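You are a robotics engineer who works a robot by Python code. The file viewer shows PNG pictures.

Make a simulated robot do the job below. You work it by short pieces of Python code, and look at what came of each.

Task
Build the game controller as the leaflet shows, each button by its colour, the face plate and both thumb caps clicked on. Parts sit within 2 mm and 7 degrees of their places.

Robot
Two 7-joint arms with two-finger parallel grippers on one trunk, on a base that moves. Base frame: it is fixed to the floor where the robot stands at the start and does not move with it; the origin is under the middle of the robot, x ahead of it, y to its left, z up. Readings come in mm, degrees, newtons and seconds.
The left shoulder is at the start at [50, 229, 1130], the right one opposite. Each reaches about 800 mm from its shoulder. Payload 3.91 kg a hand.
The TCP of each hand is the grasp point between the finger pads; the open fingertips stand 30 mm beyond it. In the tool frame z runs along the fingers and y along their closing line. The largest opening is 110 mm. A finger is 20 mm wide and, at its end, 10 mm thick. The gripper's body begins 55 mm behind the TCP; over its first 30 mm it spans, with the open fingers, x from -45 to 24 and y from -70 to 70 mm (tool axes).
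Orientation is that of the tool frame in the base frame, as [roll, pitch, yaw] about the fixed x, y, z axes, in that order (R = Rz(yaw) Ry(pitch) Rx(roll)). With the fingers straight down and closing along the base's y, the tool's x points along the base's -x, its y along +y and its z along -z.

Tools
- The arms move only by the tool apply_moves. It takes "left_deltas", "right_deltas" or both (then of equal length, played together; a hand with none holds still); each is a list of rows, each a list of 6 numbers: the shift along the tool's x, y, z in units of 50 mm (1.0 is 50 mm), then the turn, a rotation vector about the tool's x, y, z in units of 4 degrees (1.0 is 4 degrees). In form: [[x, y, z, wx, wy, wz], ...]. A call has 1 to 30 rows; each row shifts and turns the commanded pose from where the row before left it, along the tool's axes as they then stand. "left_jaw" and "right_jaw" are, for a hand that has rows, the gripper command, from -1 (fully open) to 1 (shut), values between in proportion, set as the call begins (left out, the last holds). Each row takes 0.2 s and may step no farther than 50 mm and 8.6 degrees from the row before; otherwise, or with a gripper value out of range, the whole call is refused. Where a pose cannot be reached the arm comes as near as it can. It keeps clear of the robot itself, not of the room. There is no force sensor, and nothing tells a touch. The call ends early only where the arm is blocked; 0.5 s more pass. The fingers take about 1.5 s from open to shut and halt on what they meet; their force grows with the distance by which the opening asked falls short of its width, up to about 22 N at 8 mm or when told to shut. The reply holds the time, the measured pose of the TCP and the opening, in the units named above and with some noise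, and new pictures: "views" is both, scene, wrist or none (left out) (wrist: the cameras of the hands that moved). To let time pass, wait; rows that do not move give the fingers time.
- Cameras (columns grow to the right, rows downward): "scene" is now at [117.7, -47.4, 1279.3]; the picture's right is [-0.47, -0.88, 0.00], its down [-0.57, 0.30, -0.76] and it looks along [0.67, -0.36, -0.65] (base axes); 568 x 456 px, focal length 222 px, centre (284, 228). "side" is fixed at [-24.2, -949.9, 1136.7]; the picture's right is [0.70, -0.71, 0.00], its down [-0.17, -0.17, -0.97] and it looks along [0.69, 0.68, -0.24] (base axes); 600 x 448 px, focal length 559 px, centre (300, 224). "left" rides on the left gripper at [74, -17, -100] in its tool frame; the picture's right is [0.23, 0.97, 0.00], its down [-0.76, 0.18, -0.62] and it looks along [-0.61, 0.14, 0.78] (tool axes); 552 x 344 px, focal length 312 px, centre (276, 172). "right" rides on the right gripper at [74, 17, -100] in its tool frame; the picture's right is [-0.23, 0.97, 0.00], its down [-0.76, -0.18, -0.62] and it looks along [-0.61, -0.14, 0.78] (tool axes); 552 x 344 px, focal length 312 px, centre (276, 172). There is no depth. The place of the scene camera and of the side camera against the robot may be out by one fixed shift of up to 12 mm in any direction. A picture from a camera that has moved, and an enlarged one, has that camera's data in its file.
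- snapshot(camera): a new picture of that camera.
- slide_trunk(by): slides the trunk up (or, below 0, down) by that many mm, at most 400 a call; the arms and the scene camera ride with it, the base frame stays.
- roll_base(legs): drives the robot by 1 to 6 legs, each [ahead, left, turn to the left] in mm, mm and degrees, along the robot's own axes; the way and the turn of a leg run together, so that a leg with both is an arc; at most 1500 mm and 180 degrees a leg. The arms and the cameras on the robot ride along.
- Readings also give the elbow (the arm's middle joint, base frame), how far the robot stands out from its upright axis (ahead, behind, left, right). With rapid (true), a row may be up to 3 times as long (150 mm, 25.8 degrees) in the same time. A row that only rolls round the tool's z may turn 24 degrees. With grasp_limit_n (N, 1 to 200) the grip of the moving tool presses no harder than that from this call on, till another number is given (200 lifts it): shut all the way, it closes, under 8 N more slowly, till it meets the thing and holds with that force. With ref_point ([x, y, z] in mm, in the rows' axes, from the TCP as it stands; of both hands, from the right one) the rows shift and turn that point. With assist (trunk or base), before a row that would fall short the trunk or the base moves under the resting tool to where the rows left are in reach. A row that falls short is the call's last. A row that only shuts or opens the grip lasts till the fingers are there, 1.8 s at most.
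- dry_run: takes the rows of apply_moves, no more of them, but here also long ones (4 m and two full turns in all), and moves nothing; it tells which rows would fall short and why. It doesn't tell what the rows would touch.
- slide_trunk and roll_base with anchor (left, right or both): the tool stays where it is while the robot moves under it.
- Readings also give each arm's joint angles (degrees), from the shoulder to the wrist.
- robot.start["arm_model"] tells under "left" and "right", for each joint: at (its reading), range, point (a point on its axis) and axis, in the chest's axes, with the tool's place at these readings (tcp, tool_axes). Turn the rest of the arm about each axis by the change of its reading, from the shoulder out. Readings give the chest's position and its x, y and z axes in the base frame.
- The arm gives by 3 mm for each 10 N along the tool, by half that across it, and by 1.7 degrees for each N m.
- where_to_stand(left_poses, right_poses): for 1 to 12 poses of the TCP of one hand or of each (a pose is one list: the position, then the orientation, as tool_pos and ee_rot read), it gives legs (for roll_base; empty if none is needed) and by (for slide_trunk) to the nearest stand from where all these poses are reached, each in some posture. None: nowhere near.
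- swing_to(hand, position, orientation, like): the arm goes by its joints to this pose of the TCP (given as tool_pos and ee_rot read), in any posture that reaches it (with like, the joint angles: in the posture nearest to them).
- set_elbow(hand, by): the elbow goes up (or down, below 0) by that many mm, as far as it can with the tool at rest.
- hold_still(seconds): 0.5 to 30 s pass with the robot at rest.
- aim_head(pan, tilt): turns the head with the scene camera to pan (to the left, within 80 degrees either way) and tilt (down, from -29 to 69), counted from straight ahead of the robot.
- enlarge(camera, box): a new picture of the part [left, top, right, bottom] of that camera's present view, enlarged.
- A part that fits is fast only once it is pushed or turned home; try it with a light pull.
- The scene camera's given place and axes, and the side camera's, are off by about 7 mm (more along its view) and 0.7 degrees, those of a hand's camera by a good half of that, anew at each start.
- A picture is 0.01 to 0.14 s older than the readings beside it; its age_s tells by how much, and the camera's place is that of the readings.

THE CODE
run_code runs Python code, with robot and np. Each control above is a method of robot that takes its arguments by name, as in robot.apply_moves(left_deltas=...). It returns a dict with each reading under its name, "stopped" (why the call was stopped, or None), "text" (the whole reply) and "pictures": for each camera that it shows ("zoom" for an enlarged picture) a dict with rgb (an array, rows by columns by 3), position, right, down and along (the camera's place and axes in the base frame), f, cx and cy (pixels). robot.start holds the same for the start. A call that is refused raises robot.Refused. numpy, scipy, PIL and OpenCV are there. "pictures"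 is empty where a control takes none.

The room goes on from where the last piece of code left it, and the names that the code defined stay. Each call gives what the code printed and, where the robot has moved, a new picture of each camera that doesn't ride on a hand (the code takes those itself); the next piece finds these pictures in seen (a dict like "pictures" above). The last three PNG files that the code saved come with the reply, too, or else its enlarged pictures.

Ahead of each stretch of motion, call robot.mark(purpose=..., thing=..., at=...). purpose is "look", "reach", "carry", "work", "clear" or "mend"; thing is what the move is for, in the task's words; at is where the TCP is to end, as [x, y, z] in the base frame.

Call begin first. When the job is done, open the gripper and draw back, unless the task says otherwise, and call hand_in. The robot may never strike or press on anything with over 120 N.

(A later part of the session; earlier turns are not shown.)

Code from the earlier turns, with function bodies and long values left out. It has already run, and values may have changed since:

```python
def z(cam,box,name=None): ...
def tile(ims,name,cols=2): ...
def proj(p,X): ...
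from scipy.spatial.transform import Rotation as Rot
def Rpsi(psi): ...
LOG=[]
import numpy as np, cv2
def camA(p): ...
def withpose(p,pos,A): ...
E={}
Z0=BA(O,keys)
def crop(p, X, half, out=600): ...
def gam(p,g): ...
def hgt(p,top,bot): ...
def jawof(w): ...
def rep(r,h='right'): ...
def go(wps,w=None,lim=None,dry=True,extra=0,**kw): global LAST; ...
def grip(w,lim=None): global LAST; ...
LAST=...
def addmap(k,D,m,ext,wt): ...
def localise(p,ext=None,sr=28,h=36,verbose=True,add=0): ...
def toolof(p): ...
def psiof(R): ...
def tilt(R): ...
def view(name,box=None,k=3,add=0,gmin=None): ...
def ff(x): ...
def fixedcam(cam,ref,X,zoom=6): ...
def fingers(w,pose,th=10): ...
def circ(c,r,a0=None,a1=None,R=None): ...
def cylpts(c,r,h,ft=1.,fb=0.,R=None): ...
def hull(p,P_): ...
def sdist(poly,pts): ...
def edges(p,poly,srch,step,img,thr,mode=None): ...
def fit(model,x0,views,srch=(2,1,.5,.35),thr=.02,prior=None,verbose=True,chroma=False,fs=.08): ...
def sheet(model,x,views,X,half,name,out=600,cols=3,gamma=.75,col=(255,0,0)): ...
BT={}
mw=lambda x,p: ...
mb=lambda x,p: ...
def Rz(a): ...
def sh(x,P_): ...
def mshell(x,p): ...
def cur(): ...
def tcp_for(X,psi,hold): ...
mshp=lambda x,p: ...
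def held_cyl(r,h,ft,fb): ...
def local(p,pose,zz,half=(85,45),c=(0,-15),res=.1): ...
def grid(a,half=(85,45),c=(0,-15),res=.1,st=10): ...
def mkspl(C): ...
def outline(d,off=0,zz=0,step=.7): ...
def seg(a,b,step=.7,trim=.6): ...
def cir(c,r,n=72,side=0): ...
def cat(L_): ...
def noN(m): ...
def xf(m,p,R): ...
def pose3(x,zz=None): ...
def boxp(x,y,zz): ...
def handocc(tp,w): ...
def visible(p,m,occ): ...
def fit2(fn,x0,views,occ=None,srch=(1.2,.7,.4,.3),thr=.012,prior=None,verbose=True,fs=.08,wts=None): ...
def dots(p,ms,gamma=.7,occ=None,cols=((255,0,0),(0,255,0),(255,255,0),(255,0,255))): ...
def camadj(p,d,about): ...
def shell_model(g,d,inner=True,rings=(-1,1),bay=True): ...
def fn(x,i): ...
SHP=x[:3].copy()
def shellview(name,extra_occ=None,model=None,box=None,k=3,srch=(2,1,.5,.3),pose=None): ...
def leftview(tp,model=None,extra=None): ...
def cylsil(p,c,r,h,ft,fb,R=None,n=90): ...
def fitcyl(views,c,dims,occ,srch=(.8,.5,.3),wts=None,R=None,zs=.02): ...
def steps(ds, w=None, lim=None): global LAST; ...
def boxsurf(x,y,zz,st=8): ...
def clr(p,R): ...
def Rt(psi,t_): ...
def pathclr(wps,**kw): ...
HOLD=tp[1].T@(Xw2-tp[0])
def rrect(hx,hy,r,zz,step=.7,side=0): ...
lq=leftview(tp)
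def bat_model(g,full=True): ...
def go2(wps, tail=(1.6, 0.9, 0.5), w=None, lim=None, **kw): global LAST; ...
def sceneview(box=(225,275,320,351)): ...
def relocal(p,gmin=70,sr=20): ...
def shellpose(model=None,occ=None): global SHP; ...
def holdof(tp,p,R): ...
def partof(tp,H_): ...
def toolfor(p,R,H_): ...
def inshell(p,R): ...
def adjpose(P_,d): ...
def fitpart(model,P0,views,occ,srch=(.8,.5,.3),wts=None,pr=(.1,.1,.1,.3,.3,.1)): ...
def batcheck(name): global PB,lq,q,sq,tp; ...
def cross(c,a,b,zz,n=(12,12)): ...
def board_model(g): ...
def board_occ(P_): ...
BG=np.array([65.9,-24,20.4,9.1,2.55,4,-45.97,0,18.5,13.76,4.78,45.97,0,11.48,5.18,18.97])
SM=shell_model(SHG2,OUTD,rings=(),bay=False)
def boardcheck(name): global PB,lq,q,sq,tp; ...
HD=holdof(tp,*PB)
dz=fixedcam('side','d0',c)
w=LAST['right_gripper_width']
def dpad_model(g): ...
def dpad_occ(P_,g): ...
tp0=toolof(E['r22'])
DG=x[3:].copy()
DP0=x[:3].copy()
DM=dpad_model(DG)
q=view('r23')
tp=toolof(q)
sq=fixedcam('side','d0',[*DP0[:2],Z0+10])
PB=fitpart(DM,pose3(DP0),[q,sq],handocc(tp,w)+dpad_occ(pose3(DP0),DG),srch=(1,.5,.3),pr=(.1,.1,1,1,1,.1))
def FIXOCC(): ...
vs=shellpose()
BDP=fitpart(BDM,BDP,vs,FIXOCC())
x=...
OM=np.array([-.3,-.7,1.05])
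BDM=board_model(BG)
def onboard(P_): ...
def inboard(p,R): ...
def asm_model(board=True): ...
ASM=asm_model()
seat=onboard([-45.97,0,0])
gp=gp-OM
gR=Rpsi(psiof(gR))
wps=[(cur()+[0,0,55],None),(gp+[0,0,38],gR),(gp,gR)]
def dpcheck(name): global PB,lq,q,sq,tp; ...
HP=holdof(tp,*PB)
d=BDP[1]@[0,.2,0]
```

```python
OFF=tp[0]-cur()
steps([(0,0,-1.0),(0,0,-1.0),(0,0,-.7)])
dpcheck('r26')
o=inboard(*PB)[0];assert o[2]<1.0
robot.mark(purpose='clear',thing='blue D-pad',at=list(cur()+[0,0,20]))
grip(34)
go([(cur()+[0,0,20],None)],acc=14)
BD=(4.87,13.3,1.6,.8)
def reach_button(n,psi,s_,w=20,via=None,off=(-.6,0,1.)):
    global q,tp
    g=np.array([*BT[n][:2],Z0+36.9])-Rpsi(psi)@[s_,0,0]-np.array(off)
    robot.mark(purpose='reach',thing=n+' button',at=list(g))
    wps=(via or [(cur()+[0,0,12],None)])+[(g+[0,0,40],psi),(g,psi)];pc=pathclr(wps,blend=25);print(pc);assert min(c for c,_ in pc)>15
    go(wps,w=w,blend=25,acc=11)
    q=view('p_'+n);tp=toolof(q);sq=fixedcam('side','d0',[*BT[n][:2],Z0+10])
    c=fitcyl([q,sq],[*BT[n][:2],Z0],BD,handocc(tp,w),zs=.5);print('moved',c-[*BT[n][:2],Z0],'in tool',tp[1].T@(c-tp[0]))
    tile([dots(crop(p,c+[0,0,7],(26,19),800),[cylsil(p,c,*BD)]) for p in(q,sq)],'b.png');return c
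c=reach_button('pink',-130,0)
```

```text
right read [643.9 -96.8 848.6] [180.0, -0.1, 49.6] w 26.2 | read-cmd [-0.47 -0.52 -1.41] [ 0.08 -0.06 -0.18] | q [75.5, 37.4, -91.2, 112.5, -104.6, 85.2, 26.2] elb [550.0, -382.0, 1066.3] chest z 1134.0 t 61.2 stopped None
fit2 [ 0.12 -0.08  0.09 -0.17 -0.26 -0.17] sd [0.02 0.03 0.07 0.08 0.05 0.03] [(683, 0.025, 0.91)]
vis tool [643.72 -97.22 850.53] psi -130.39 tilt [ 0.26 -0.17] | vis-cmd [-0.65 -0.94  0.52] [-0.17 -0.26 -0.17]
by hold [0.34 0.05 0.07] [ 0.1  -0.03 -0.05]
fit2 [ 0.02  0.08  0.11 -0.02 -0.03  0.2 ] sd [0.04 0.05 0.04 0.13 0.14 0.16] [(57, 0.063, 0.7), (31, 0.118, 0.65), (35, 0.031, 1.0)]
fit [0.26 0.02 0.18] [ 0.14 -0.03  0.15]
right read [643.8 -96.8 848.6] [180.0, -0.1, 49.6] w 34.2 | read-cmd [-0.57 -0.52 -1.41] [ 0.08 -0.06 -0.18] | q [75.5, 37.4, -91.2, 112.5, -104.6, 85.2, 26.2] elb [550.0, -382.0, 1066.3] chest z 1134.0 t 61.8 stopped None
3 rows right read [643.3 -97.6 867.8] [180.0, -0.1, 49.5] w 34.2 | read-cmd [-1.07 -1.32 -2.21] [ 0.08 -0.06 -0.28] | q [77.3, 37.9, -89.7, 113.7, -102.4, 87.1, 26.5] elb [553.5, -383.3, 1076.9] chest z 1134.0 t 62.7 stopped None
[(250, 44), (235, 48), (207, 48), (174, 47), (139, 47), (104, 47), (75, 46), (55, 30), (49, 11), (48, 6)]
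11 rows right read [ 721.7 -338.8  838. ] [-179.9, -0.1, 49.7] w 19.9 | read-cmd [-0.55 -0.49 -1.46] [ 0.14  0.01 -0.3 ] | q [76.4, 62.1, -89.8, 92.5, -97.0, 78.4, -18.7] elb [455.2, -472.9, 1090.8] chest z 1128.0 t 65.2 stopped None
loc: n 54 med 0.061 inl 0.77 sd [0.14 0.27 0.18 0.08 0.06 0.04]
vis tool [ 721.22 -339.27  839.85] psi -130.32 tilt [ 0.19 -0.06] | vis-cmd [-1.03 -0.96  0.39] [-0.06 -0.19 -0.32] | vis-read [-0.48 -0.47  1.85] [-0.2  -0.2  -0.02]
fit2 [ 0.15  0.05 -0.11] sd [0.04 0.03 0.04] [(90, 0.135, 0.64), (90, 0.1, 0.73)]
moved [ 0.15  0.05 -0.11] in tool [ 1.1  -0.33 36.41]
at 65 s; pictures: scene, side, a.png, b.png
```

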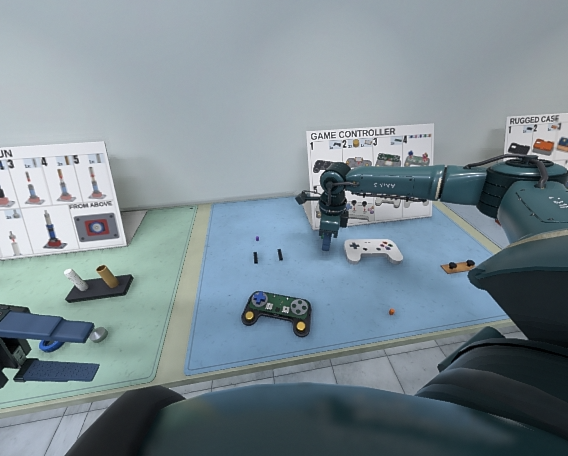

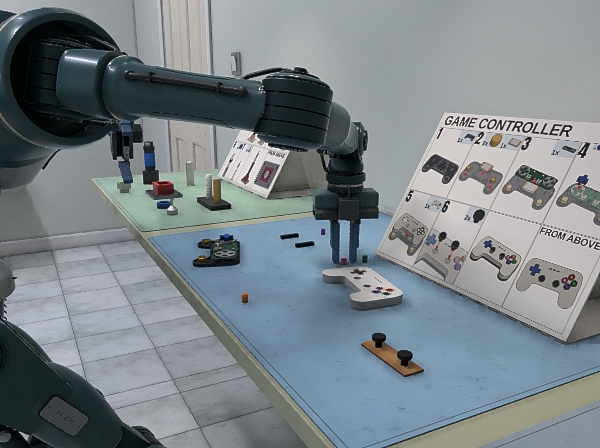

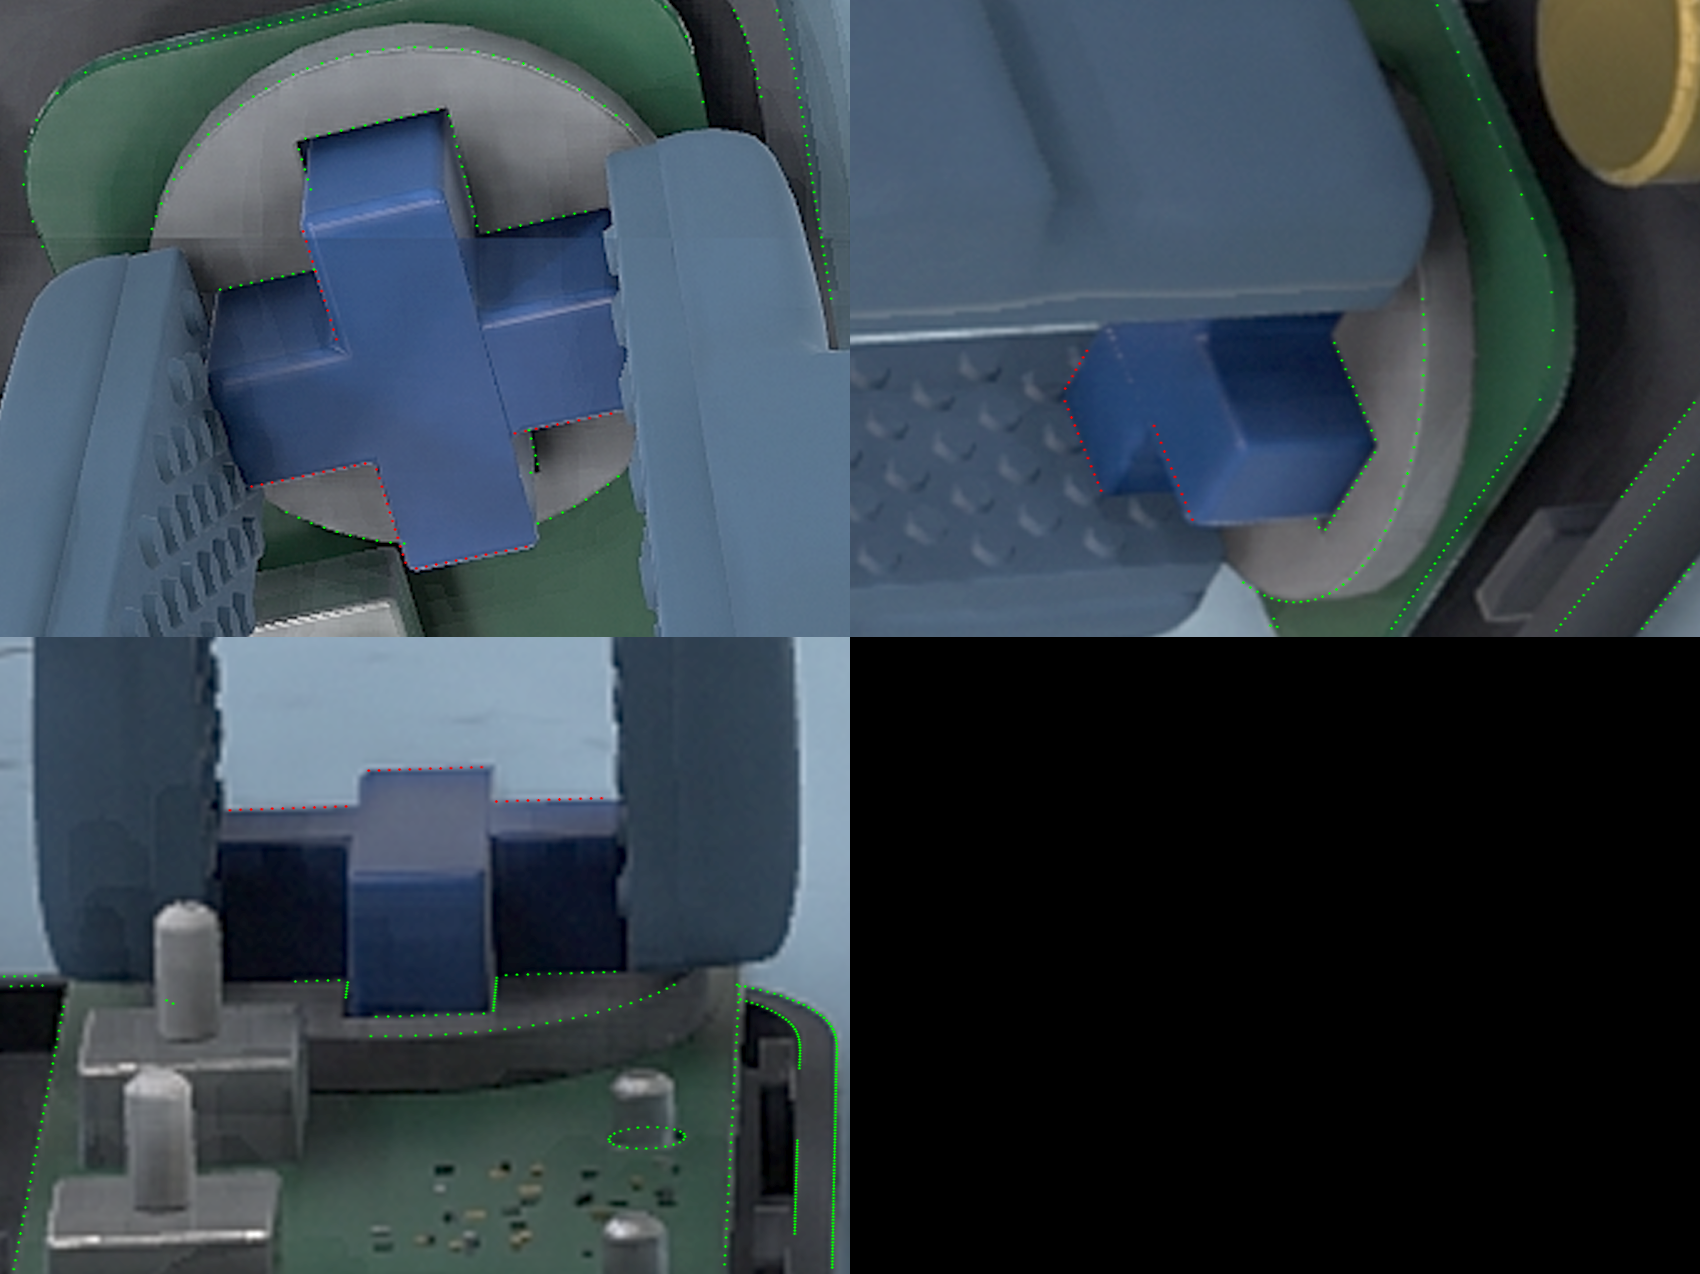

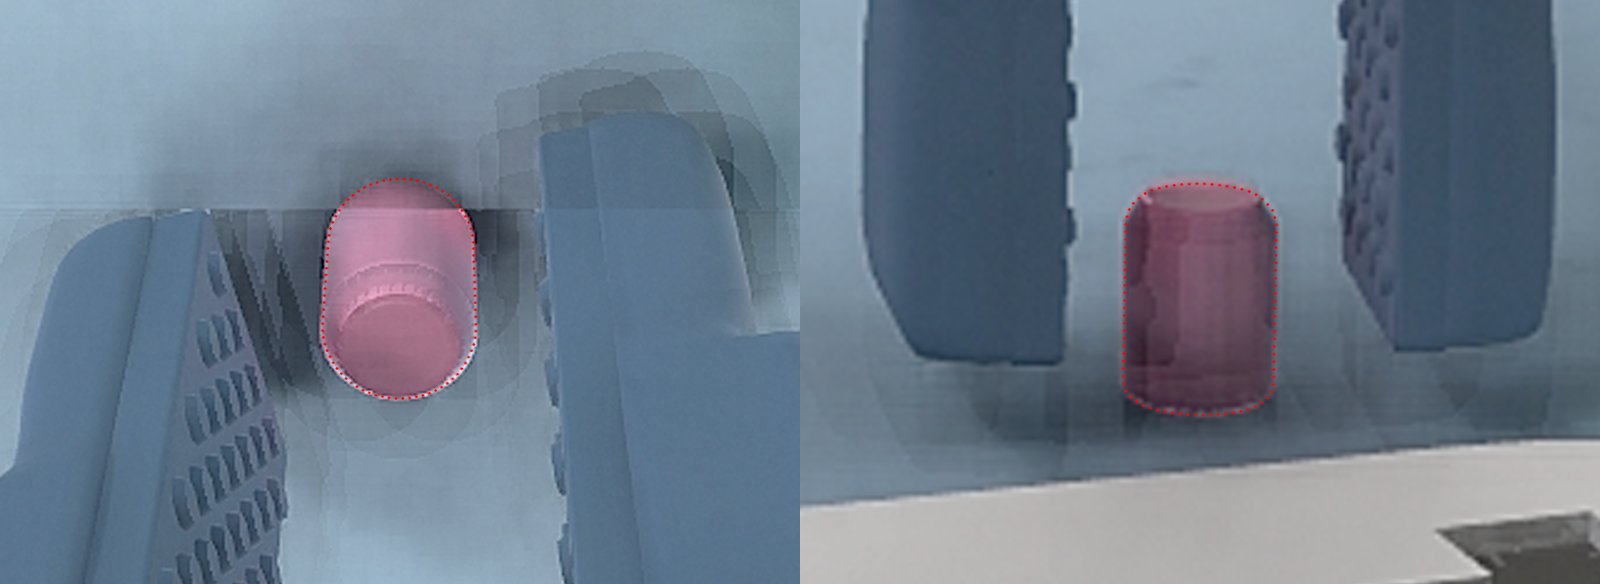

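```python
sq=fixedcam('side','d0',c+[0,0,10])
x=fit(lambda x,p:[hull(p,cylpts([x[0],x[1],Z0],x[2],x[3],x[4],x[5]))],[c[0],c[1],5,13.4,1.6,.8],[q,sq],srch=(.5,.35,.3))
BD=(x[2],x[3],x[4],max(x[5],.1));print(BD)
HOLE=dict(pink=(34.49,0),green=(57.45,0),orange=(45.97,11.48),purple=(45.97,-11.48));PLACED={}
def FIXOCC():
    o=[sh(SHP,cylpts([s_*56.9,-41,2.3],9.6,12.3,0,0)) for s_ in(-1,1)]+[boxp((-65.5,65.5),(-23.7,20),(-1.6,-.3))@BDP[1].T+BDP[0]]+board_occ(BDP)
    o+=[b@BDP[1].T+BDP[0] for b in(boxp((-60,-32),(-5,5),(4.2,13.7)),boxp((-51,-41),(-14,14),(4.2,13.7)))]
    return o+[cylpts(onboard([*HOLE[n],4.2]),5.3,9.5,0,0) for n in PLACED]
def update_asm():
    global BDP,ASM
    old=pose3(SHP);rel=holdof(old,*BDP);vs=shellpose();BDP=partof(pose3(SHP),rel)
    BDP=fitpart(BDM,BDP,vs,FIXOCC());print('board',*inshell(*BDP));ASM=asm_model();return vs
def take_button(n):
    global HOLD,q,tp
    grip(0,lim=10);w=LAST['right_gripper_width'];assert 7.5<w<10.6
    q=view('g_'+n);tp=toolof(q);sq=fixedcam('side','d0',[*BT[n][:2],Z0+10]);c0=tp[1].T@(np.array([*BT[n][:2],Z0])-tp[0]);c0[1]=-.15
    c=fitcyl([q,sq],tp[0]+tp[1]@c0,BD,handocc(tp,w),zs=1.);HOLD=tp[1].T@(c-tp[0]);print('hold',HOLD,c[2]-Z0)
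    tile([dots(crop(p,c+[0,0,7],(26,19),800),[cylsil(p,c,*BD)]) for p in(q,sq)],'b.png')
def btcheck(n,name):
    global q,tp,lq,sq,XB
    hb=[cylpts(HOLD,5.4,-13.7,0,0)];seat=onboard([*HOLE[n],0])
    q=shellview(name,hb,model=ASM);tp=toolof(q);XB=tp[0]+tp[1]@HOLD;print('by hold',BDP[1].T@(XB-seat));w=LAST['right_gripper_width']
    lq=leftview(tp,model=ASM,extra=[b@tp[1].T+tp[0] for b in hb]);sq=fixedcam('side','d0',XB);oc=handocc(tp,w)+FIXOCC()
    XB=fitcyl([q,lq,sq],XB,BD,oc,wts=[1,.7,.7],srch=(.6,.4,.3),zs=.3);print('fit',BDP[1].T@(XB-seat))
    tile([dots(crop(p,XB+[0,0,4],(20,15),620),[cylsil(p,XB,*BD),xf(ASM,*pose3(SHP))],.7,oc) for p in(q,lq,sq)],'a.png',3)
def carry_button(n,psi,via=None):
    global OFF
    OFF=OM.copy();gp=tcp_for(onboard([*HOLE[n],6.3]),psi,HOLD)-OM
    robot.mark(purpose='carry',thing=n+' button',at=list(gp))
    wps=(via or [(cur()+[0,0,52],None)])+[(gp+[0,0,34],psi),(gp,psi)];pc=pathclr(wps,blend=26);print(pc);assert min(c for c,_ in pc)>15
    go2(wps,blend=26,acc=12,tail=(1.5,.6));btcheck(n,'h_'+n)
take_button('pink');vs=update_asm()
OM=np.array([-.45,-.75,.7])
carry_button('pink',-130.2)
```

```text
fit [ 721.91 -338.15    4.95   12.76    0.49    1.56] [(80, 0.038, 0.9), (73, 0.064, 0.74)]
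(np.float64(4.954752004520601), np.float64(12.761182049387651), np.float64(0.4888355543509822), np.float64(1.556488500289189))
right read [ 722.  -338.8  837.9] [179.9, -0.1, 50.0] w 9.0 | read-cmd [-0.25 -0.49 -1.56] [ 0.01 -0.14 -0.  ] | q [76.4, 62.1, -89.8, 92.4, -97.0, 78.3, -19.0] elb [455.2, -472.9, 1090.8] chest z 1127.9 t 66.2 stopped None
loc: n 52 med 0.058 inl 0.82 sd [0.13 0.25 0.17 0.07 0.05 0.03]
vis tool [ 721.52 -339.29  839.58] psi -129.98 tilt [ 0.17 -0.05] | vis-cmd [-0.73 -0.98  0.12] [-0.05 -0.17  0.02] | vis-read [-0.48 -0.49  1.68] [-0.06 -0.03  0.02]
fit2 [0.06 0.1  0.11] sd [0.05 0.04 0.04] [(32, 0.089, 0.91), (44, 0.176, 0.48)]
hold [ 0.91 -0.17 35.92] 0.10718681444723188
loc: n 298 med 0.051 inl 0.86 sd [0.09 0.1  0.07 0.01 0.01 0.01]
loc: n 268 med 0.039 inl 0.90 sd [0.04 0.03 0.05 0.   0.   0.  ]
fit2 [ 613.92 -132.01  -40.11] sd [0.01 0.01 0.01] [(1388, 0.044, 0.93), (1132, 0.039, 0.93), (1122, 0.077, 0.78)]
shell moved by [ 0.01  0.02 -0.  ]
fit2 [-0.02 -0.    0.    0.   -0.02  0.02] sd [0.01 0.01 0.01 0.02 0.02 0.01] [(700, 0.045, 0.89), (595, 0.039, 0.91), (625, 0.043, 0.8)]
board [-0.35  0.16 11.59] [ 0.06  0.01 -0.16]
[(49, 14), (57, 35), (83, 58), (115, 58), (152, 58), (191, 57), (228, 57), (247, 47), (240, 28), (237, 23)]
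13 rows right read [ 591.8 -159.6  855.3] [-179.6, 0.1, 49.4] w 8.9 | read-cmd [-0.16 -1.38 -1.36] [ 0.18  0.37 -0.4 ] | q [76.0, 52.6, -92.4, 127.2, -104.9, 84.4, 25.9] elb [499.3, -441.2, 1079.5] chest z 1129.2 t 69.1 stopped None
fit2 [ 0.82 -0.36 -0.51 -0.01 -0.04 -0.27] sd [0.03 0.03 0.05 0.07 0.05 0.02] [(640, 0.029, 0.94)]
vis tool [ 592.32 -159.33  856.85] psi -130.47 tilt [ 0.04 -0.01] | vis-cmd [ 0.35 -1.11  0.19] [-0.01 -0.04 -0.27]
by hold [-0.26  0.87  5.79]
fit2 [0.05 0.08 0.26] sd [0.04 0.05 0.06] [(31, 0.032, 0.94), (24, 0.041, 0.83), (31, 0.163, 0.48)]
fit [-0.35  0.85  6.05]
at 69 s; pictures: scene, side, b.png, a.png
```

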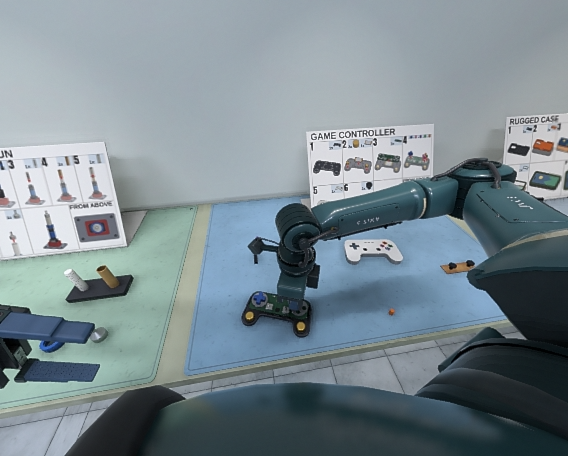

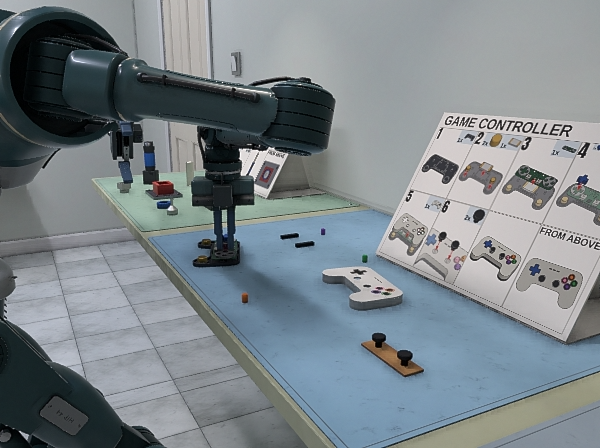

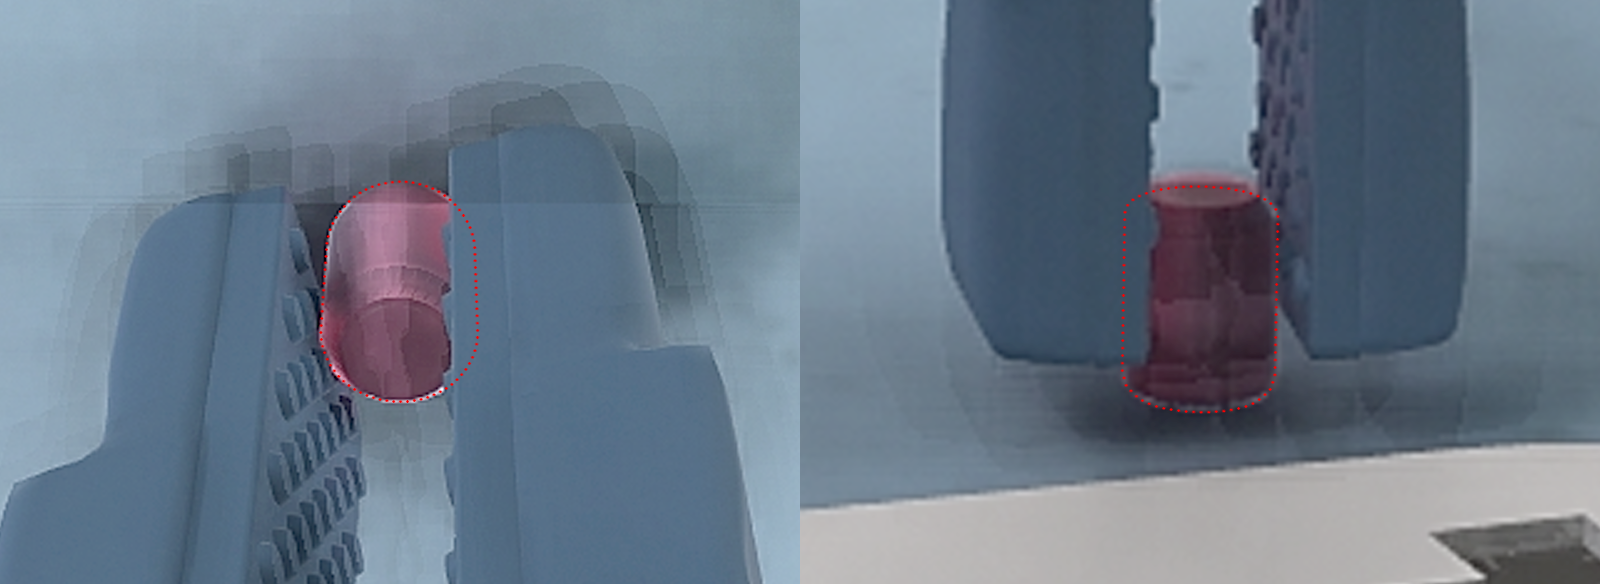

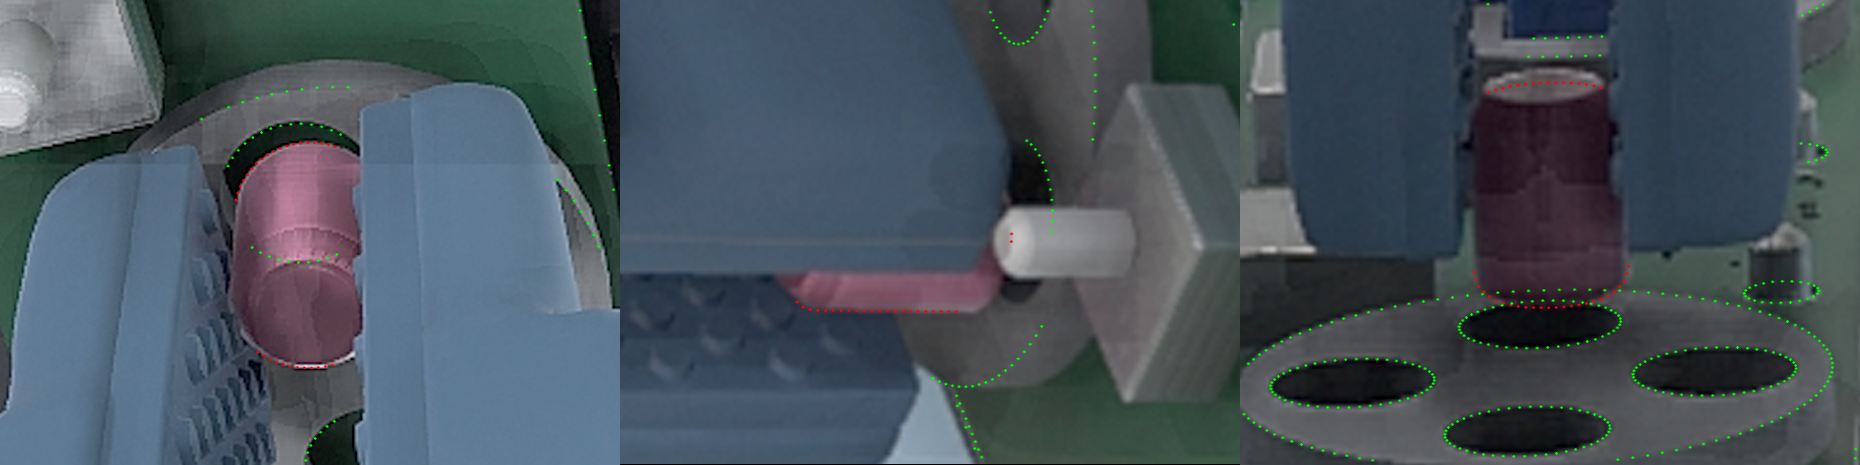

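```python
BD=(4.97,13.5,1.6,.7)
HOLD=tp[1].T@(XB-tp[0])
def wait(s_=1.):
    global LAST
    r=robot.hold_still(seconds=s_);LAST=r;LOG.append(r);rep(r)
wait(1.)
btcheck('pink','h_pink2')
```

```text
right read [ 591.8 -159.7  855.4] [-179.7, 0.1, 49.4] w 8.9 | read-cmd [-0.16 -1.48 -1.26] [ 0.12  0.29 -0.4 ] | q [76.0, 52.6, -92.4, 127.2, -104.9, 84.4, 25.9] elb [499.3, -441.2, 1079.5] chest z 1129.2 t 70.1 stopped None
fit2 [ 0.82 -0.46 -0.43  0.   -0.06 -0.27] sd [0.03 0.03 0.05 0.07 0.05 0.02] [(643, 0.03, 0.94)]
vis tool [ 592.3  -159.42  856.93] psi -130.47 tilt [0.06 0.  ] | vis-cmd [ 0.33 -1.21  0.27] [ 0.   -0.06 -0.27]
by hold [-0.28  0.91  6.13]
fit2 [ 0.02 -0.13  0.4 ] sd [0.04 0.04 0.04] [(32, 0.05, 0.75), (24, 0.019, 0.75), (42, 0.103, 0.6)]
fit [-0.19  1.01  6.53]
at 70 s; pictures: scene, side, a.png
```

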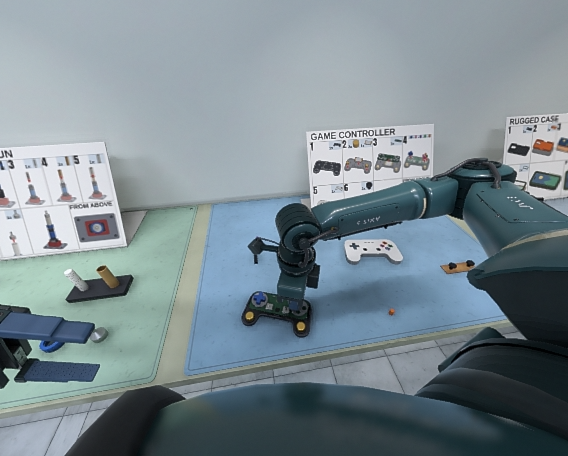

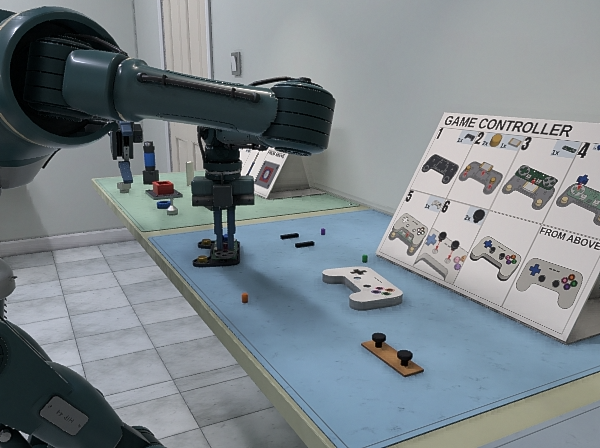

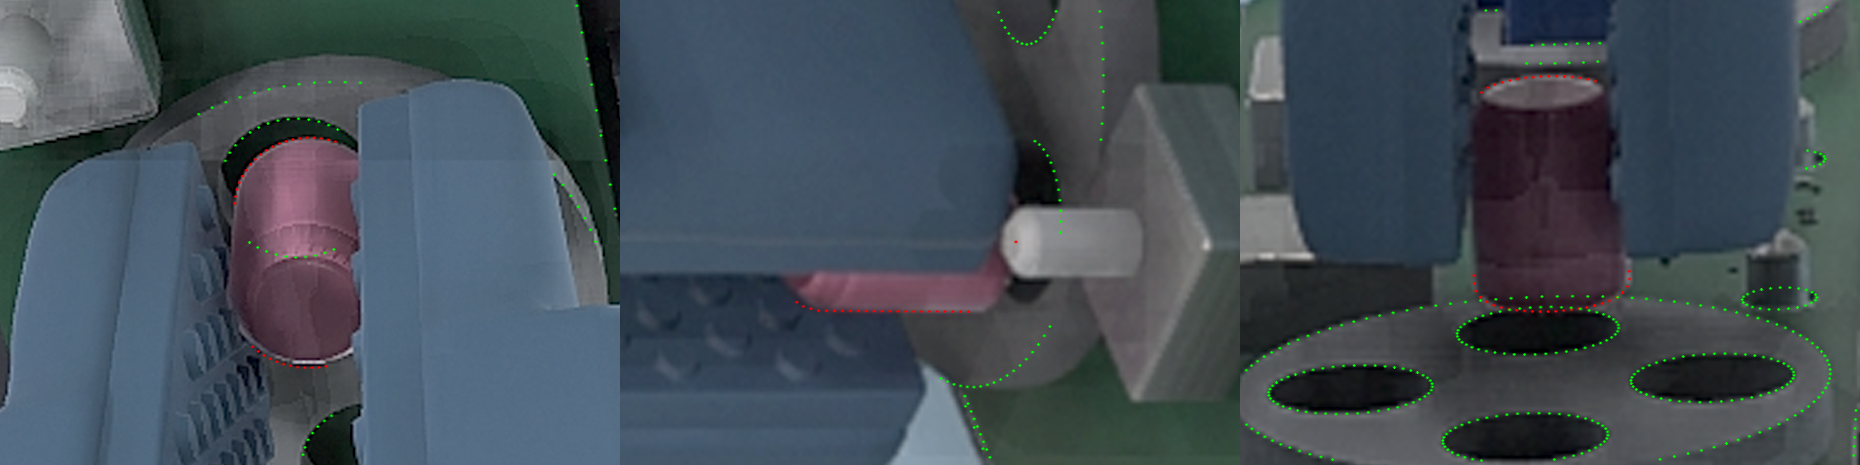

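```python
def rzoom(q,X):
    uv=(proj(q,X)-[q['cx'],q['cy']])/q['k']+[276,172];x0,y0=int(np.clip(round(uv[0]-46),0,460)),int(np.clip(round(uv[1]-28),0,286))
    return withpose(z('right',[x0,y0,x0+92,y0+57]),q['position'],camA(q))
zq=rzoom(q,XB+[0,0,7]);po=[*BT['orange'][:2],Z0];so=fixedcam('side','d0',po);pg=[*BT['green'][:2],Z0];sg=fixedcam('side','d0',pg)
tile([gam(crop(zq,XB+[0,0,7],(10,10),650),.7),gam(crop(sq,XB+[0,0,7],(10,10),650),.6),dots(crop(so,np.array(po)+[0,0,7],(10,10),650),[cylsil(so,po,*BD)]),dots(crop(sg,np.array(pg)+[0,0,7],(10,10),650),[cylsil(sg,pg,*BD)])],'a.png')
```

```text
at 70 s; pictures: a.png
```

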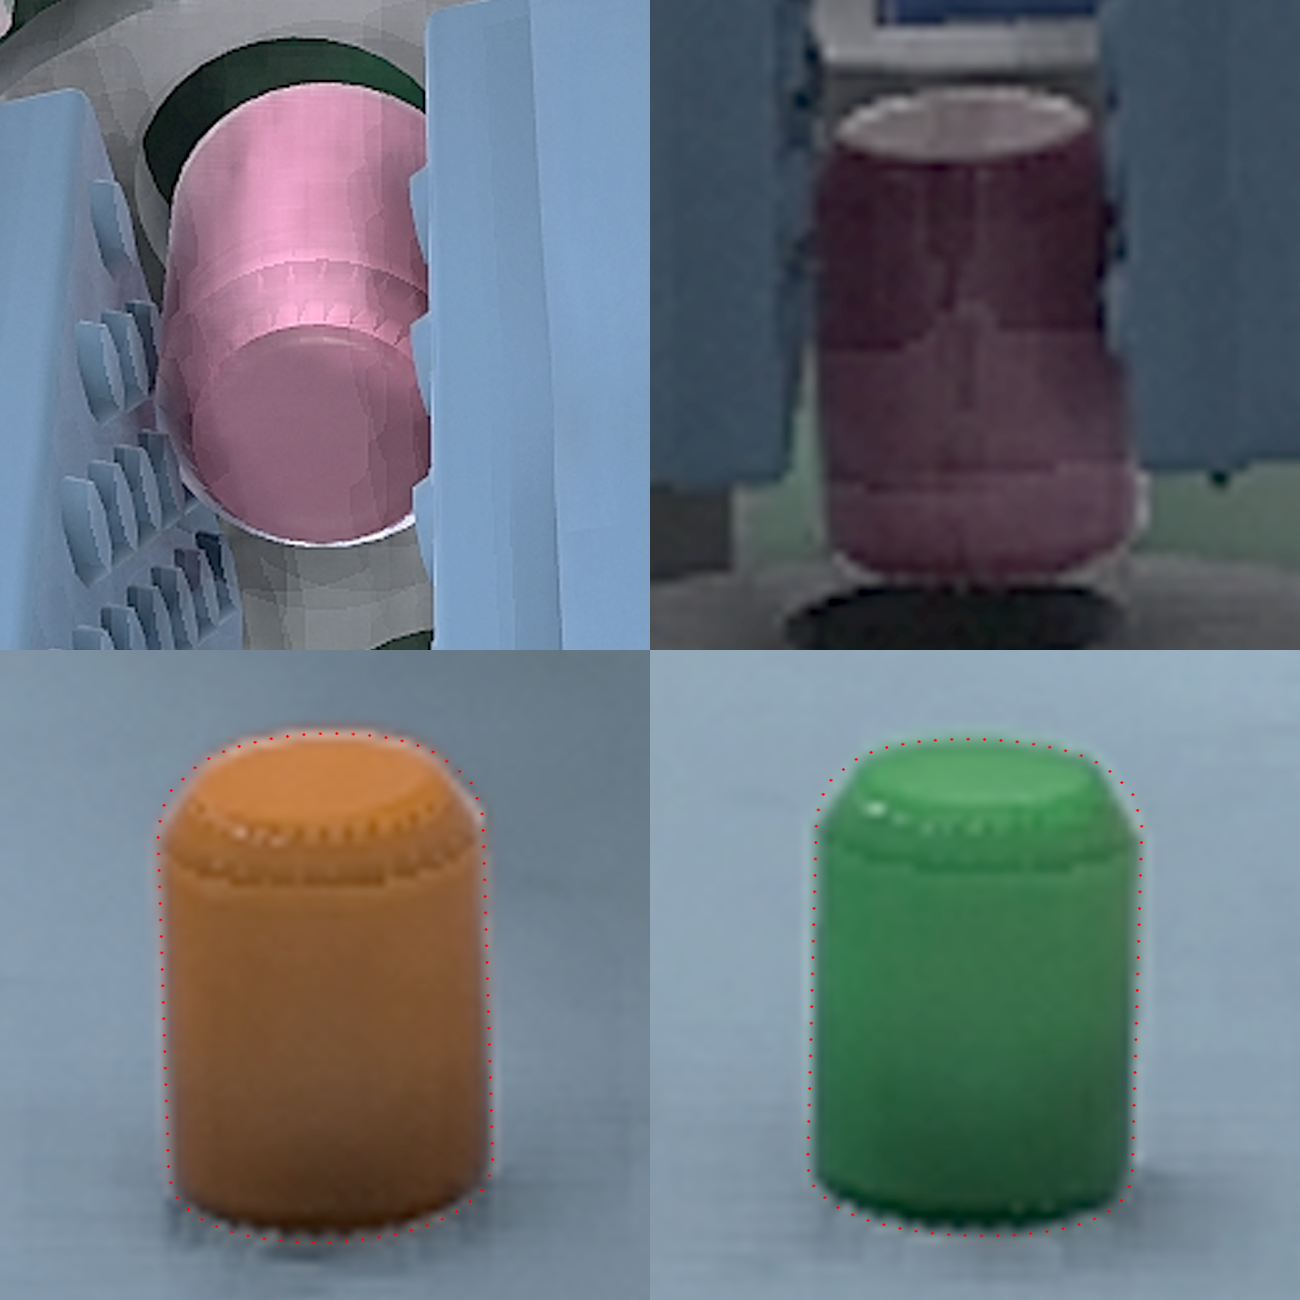

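```python
_cylpts=cylpts
def cylpts(c,r,h=None,ft=1.,fb=0.,R=None):
    if np.isscalar(r):return _cylpts(c,r,h,ft,fb,R)
    o=np.vstack([circ([0,0,b],a) for a,b in r]);return np.array(c,float)+(o if R is None else o@R.T)
BD=([(4.1,0),(4.65,.25),(4.89,.8),(4.89,11.3),(3.85,13.25),(3.5,13.45)],None,0,0)
print(fitcyl([so],po,BD,[],zs=.1)-po)
oc=handocc(tp,8.9)+FIXOCC();seat=onboard([*HOLE['pink'],0])
XB=fitcyl([zq,lq,sq],XB,BD,oc,wts=[1,.7,.7],srch=(.6,.4,.3),zs=.3);print(BDP[1].T@(XB-seat));HOLD=tp[1].T@(XB-tp[0]);print(HOLD)
OM=np.array([-.3,-.82,.7])
def ease(n,zt_,name,k=.3):
    global OFF
    OFF=tp[0]-cur();exp=k*OFF+(1-k)*OM
    e=onboard([*HOLE[n],zt_])-XB+(OFF-exp);print('step',e)
    m=max(2,int(np.ceil(abs(e[2])/1.0)));steps([(e[0],e[1],e[2]/m*.5)]+[(0,0,e[2]/m)]*(m-1)+[(0,0,e[2]/m*.5)]);OFF=exp;btcheck(n,name)
ease('pink',3.0,'h_pink3')
```

```text
fit2 [-0.75 -0.91  0.6 ] sd [1.23 1.49 0.78] [(90, 0.041, 0.99)]
[-0.75 -0.91  0.6 ]
fit2 [0.04 0.12 0.06] sd [0.04 0.04 0.04] [(32, 0.032, 0.81), (22, 0.035, 1.0), (40, 0.077, 0.62)]
[-0.3   0.96  6.59]
[ 1.03 -0.13 35.2 ]
step [-0.49  0.12 -3.89]
right read [ 591.3 -158.   851.7] [-179.7, 0.1, 49.4] w 8.9 | read-cmd [-0.18  0.1  -1.07] [ 0.12  0.29 -0.4 ] | q [75.5, 52.5, -92.7, 127.3, -105.6, 84.1, 26.2] elb [501.0, -441.3, 1075.4] chest z 1129.2 t 71.4 stopped None
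fit2 [-0.61  0.37 -0.05  0.06  0.14 -0.22] sd [0.03 0.03 0.05 0.07 0.05 0.02] [(626, 0.029, 0.86)]
vis tool [ 590.83 -158.7   853.29] psi -130.41 tilt [-0.14  0.06] | vis-cmd [-0.65 -0.6   0.52] [ 0.06  0.14 -0.22]
by hold [ 0.14 -0.75  2.95]
fit2 [-0.08  0.03  0.06] sd [0.04 0.05 0.05] [(32, 0.058, 0.62), (13, 0.023, 1.0), (22, 0.038, 0.86)]
fit [ 0.17 -0.83  3.01]
at 71 s; pictures: scene, side, a.png
```

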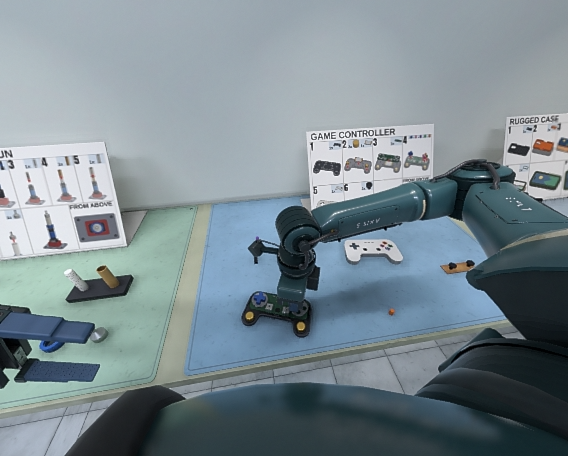

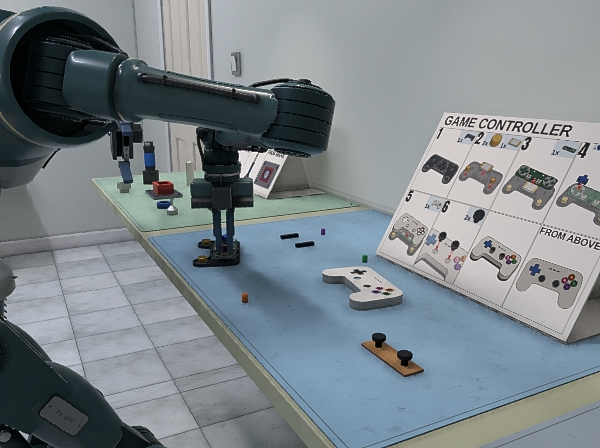

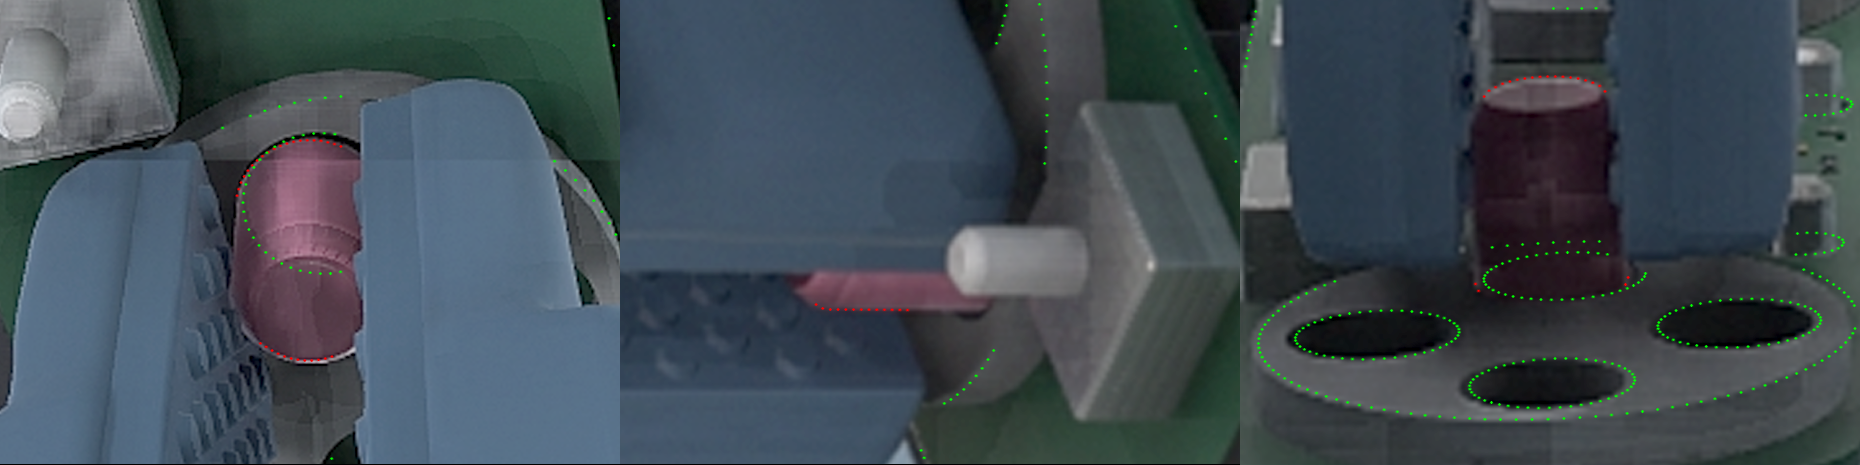

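```python
d=BDP[1]@[0,.5,0]
steps([(d[0],d[1],-.6),(0,0,-.7),(0,0,-.5)])
btcheck('pink','h_pink4')
assert (XB-seat)[2]<2
robot.mark(purpose='clear',thing='pink button',at=list(cur()))
grip(19);PLACED['pink']=1
c=reach_button('green',-24,0,w=19,via=[(cur()+[0,0,40],None),(np.array([690,-290,885.]),-45)],off=(-.8,-.3,.4))
```

```text
right read [ 590.9 -158.9  851.1] [-179.7, 0.1, 49.4] w 8.9 | read-cmd [-0.96 -0.48  0.13] [ 0.12  0.29 -0.4 ] | q [75.4, 52.5, -92.7, 127.1, -105.7, 84.0, 26.0] elb [501.0, -441.3, 1075.4] chest z 1129.3 t 72.2 stopped None
fit2 [-0.45  0.27  0.75  0.09  0.13 -0.22] sd [0.03 0.03 0.05 0.07 0.05 0.02] [(637, 0.031, 0.86)]
vis tool [ 591.36 -159.13  852.29] psi -130.42 tilt [-0.13  0.09] | vis-cmd [-0.49 -0.71  1.32] [ 0.09  0.13 -0.22]
by hold [ 0.11 -0.07  1.95]
fit2 [-0.21 -0.01  0.17] sd [0.05 0.06 0.06] [(22, 0.052, 0.91), (12, 0.051, 0.92), (17, 0.025, 1.0)]
fit [ 0.25 -0.22  2.12]
Traceback (most recent call last):
  File "code63", line 5, in <module>
    assert (XB-seat)[2]<2
           ^^^^^^^^^^^^^^
AssertionError
at 72 s; pictures: scene, side, a.png
```

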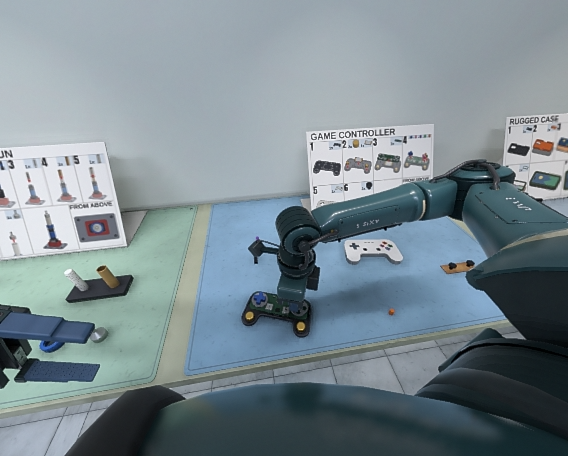

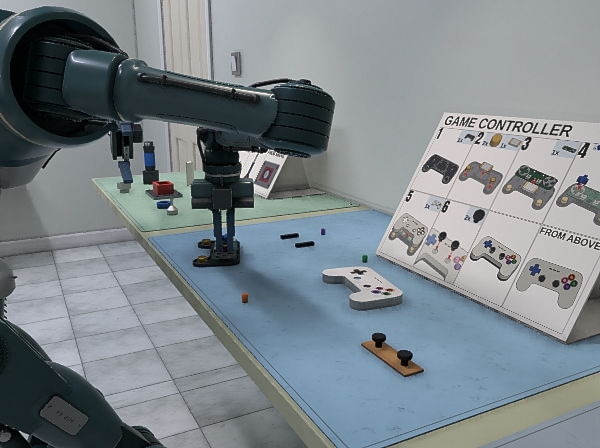

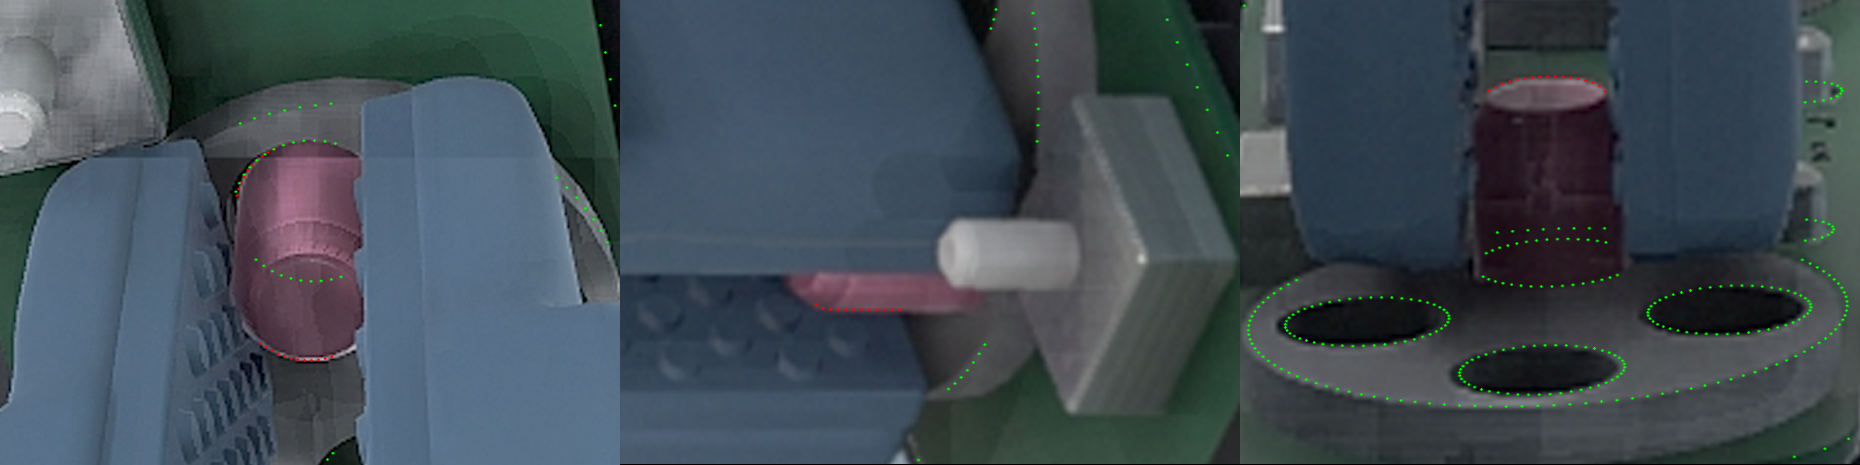

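```python
steps([(0,0,-.6),(0,0,-.5)])
btcheck('pink','h_pink5')
assert (XB-seat)[2]<1.7
robot.mark(purpose='clear',thing='pink button',at=list(cur()))
grip(19);PLACED['pink']=1
c=reach_button('green',-24,0,w=19,via=[(cur()+[0,0,40],None),(np.array([690,-290,885.]),-45)],off=(-.8,-.3,.4))
```

```text
right read [ 590.9 -158.9  851. ] [-179.7, 0.0, 49.4] w 8.9 | read-cmd [-0.96 -0.48  1.13] [ 0.19  0.23 -0.4 ] | q [75.3, 52.5, -92.7, 127.1, -105.8, 83.9, 26.0] elb [501.0, -441.3, 1075.4] chest z 1129.3 t 72.8 stopped None
fit2 [-0.43  0.3   1.75  0.11  0.09 -0.2 ] sd [0.03 0.03 0.05 0.07 0.05 0.02] [(639, 0.029, 0.86)]
vis tool [ 591.36 -159.12  852.2 ] psi -130.40 tilt [-0.09  0.11] | vis-cmd [-0.5  -0.7   2.33] [ 0.11  0.09 -0.2 ]
by hold [ 0.08 -0.07  1.85]
fit2 [-0.17 -0.01  0.17] sd [0.06 0.05 0.05] [(22, 0.063, 0.91), (11, 0.129, 0.91), (18, 0.013, 0.94)]
fit [ 0.19 -0.19  2.03]
Traceback (most recent call last):
  File "code64", line 4, in <module>
    assert (XB-seat)[2]<1.7
           ^^^^^^^^^^^^^^^^
AssertionError
at 73 s; pictures: scene, side, a.png
```

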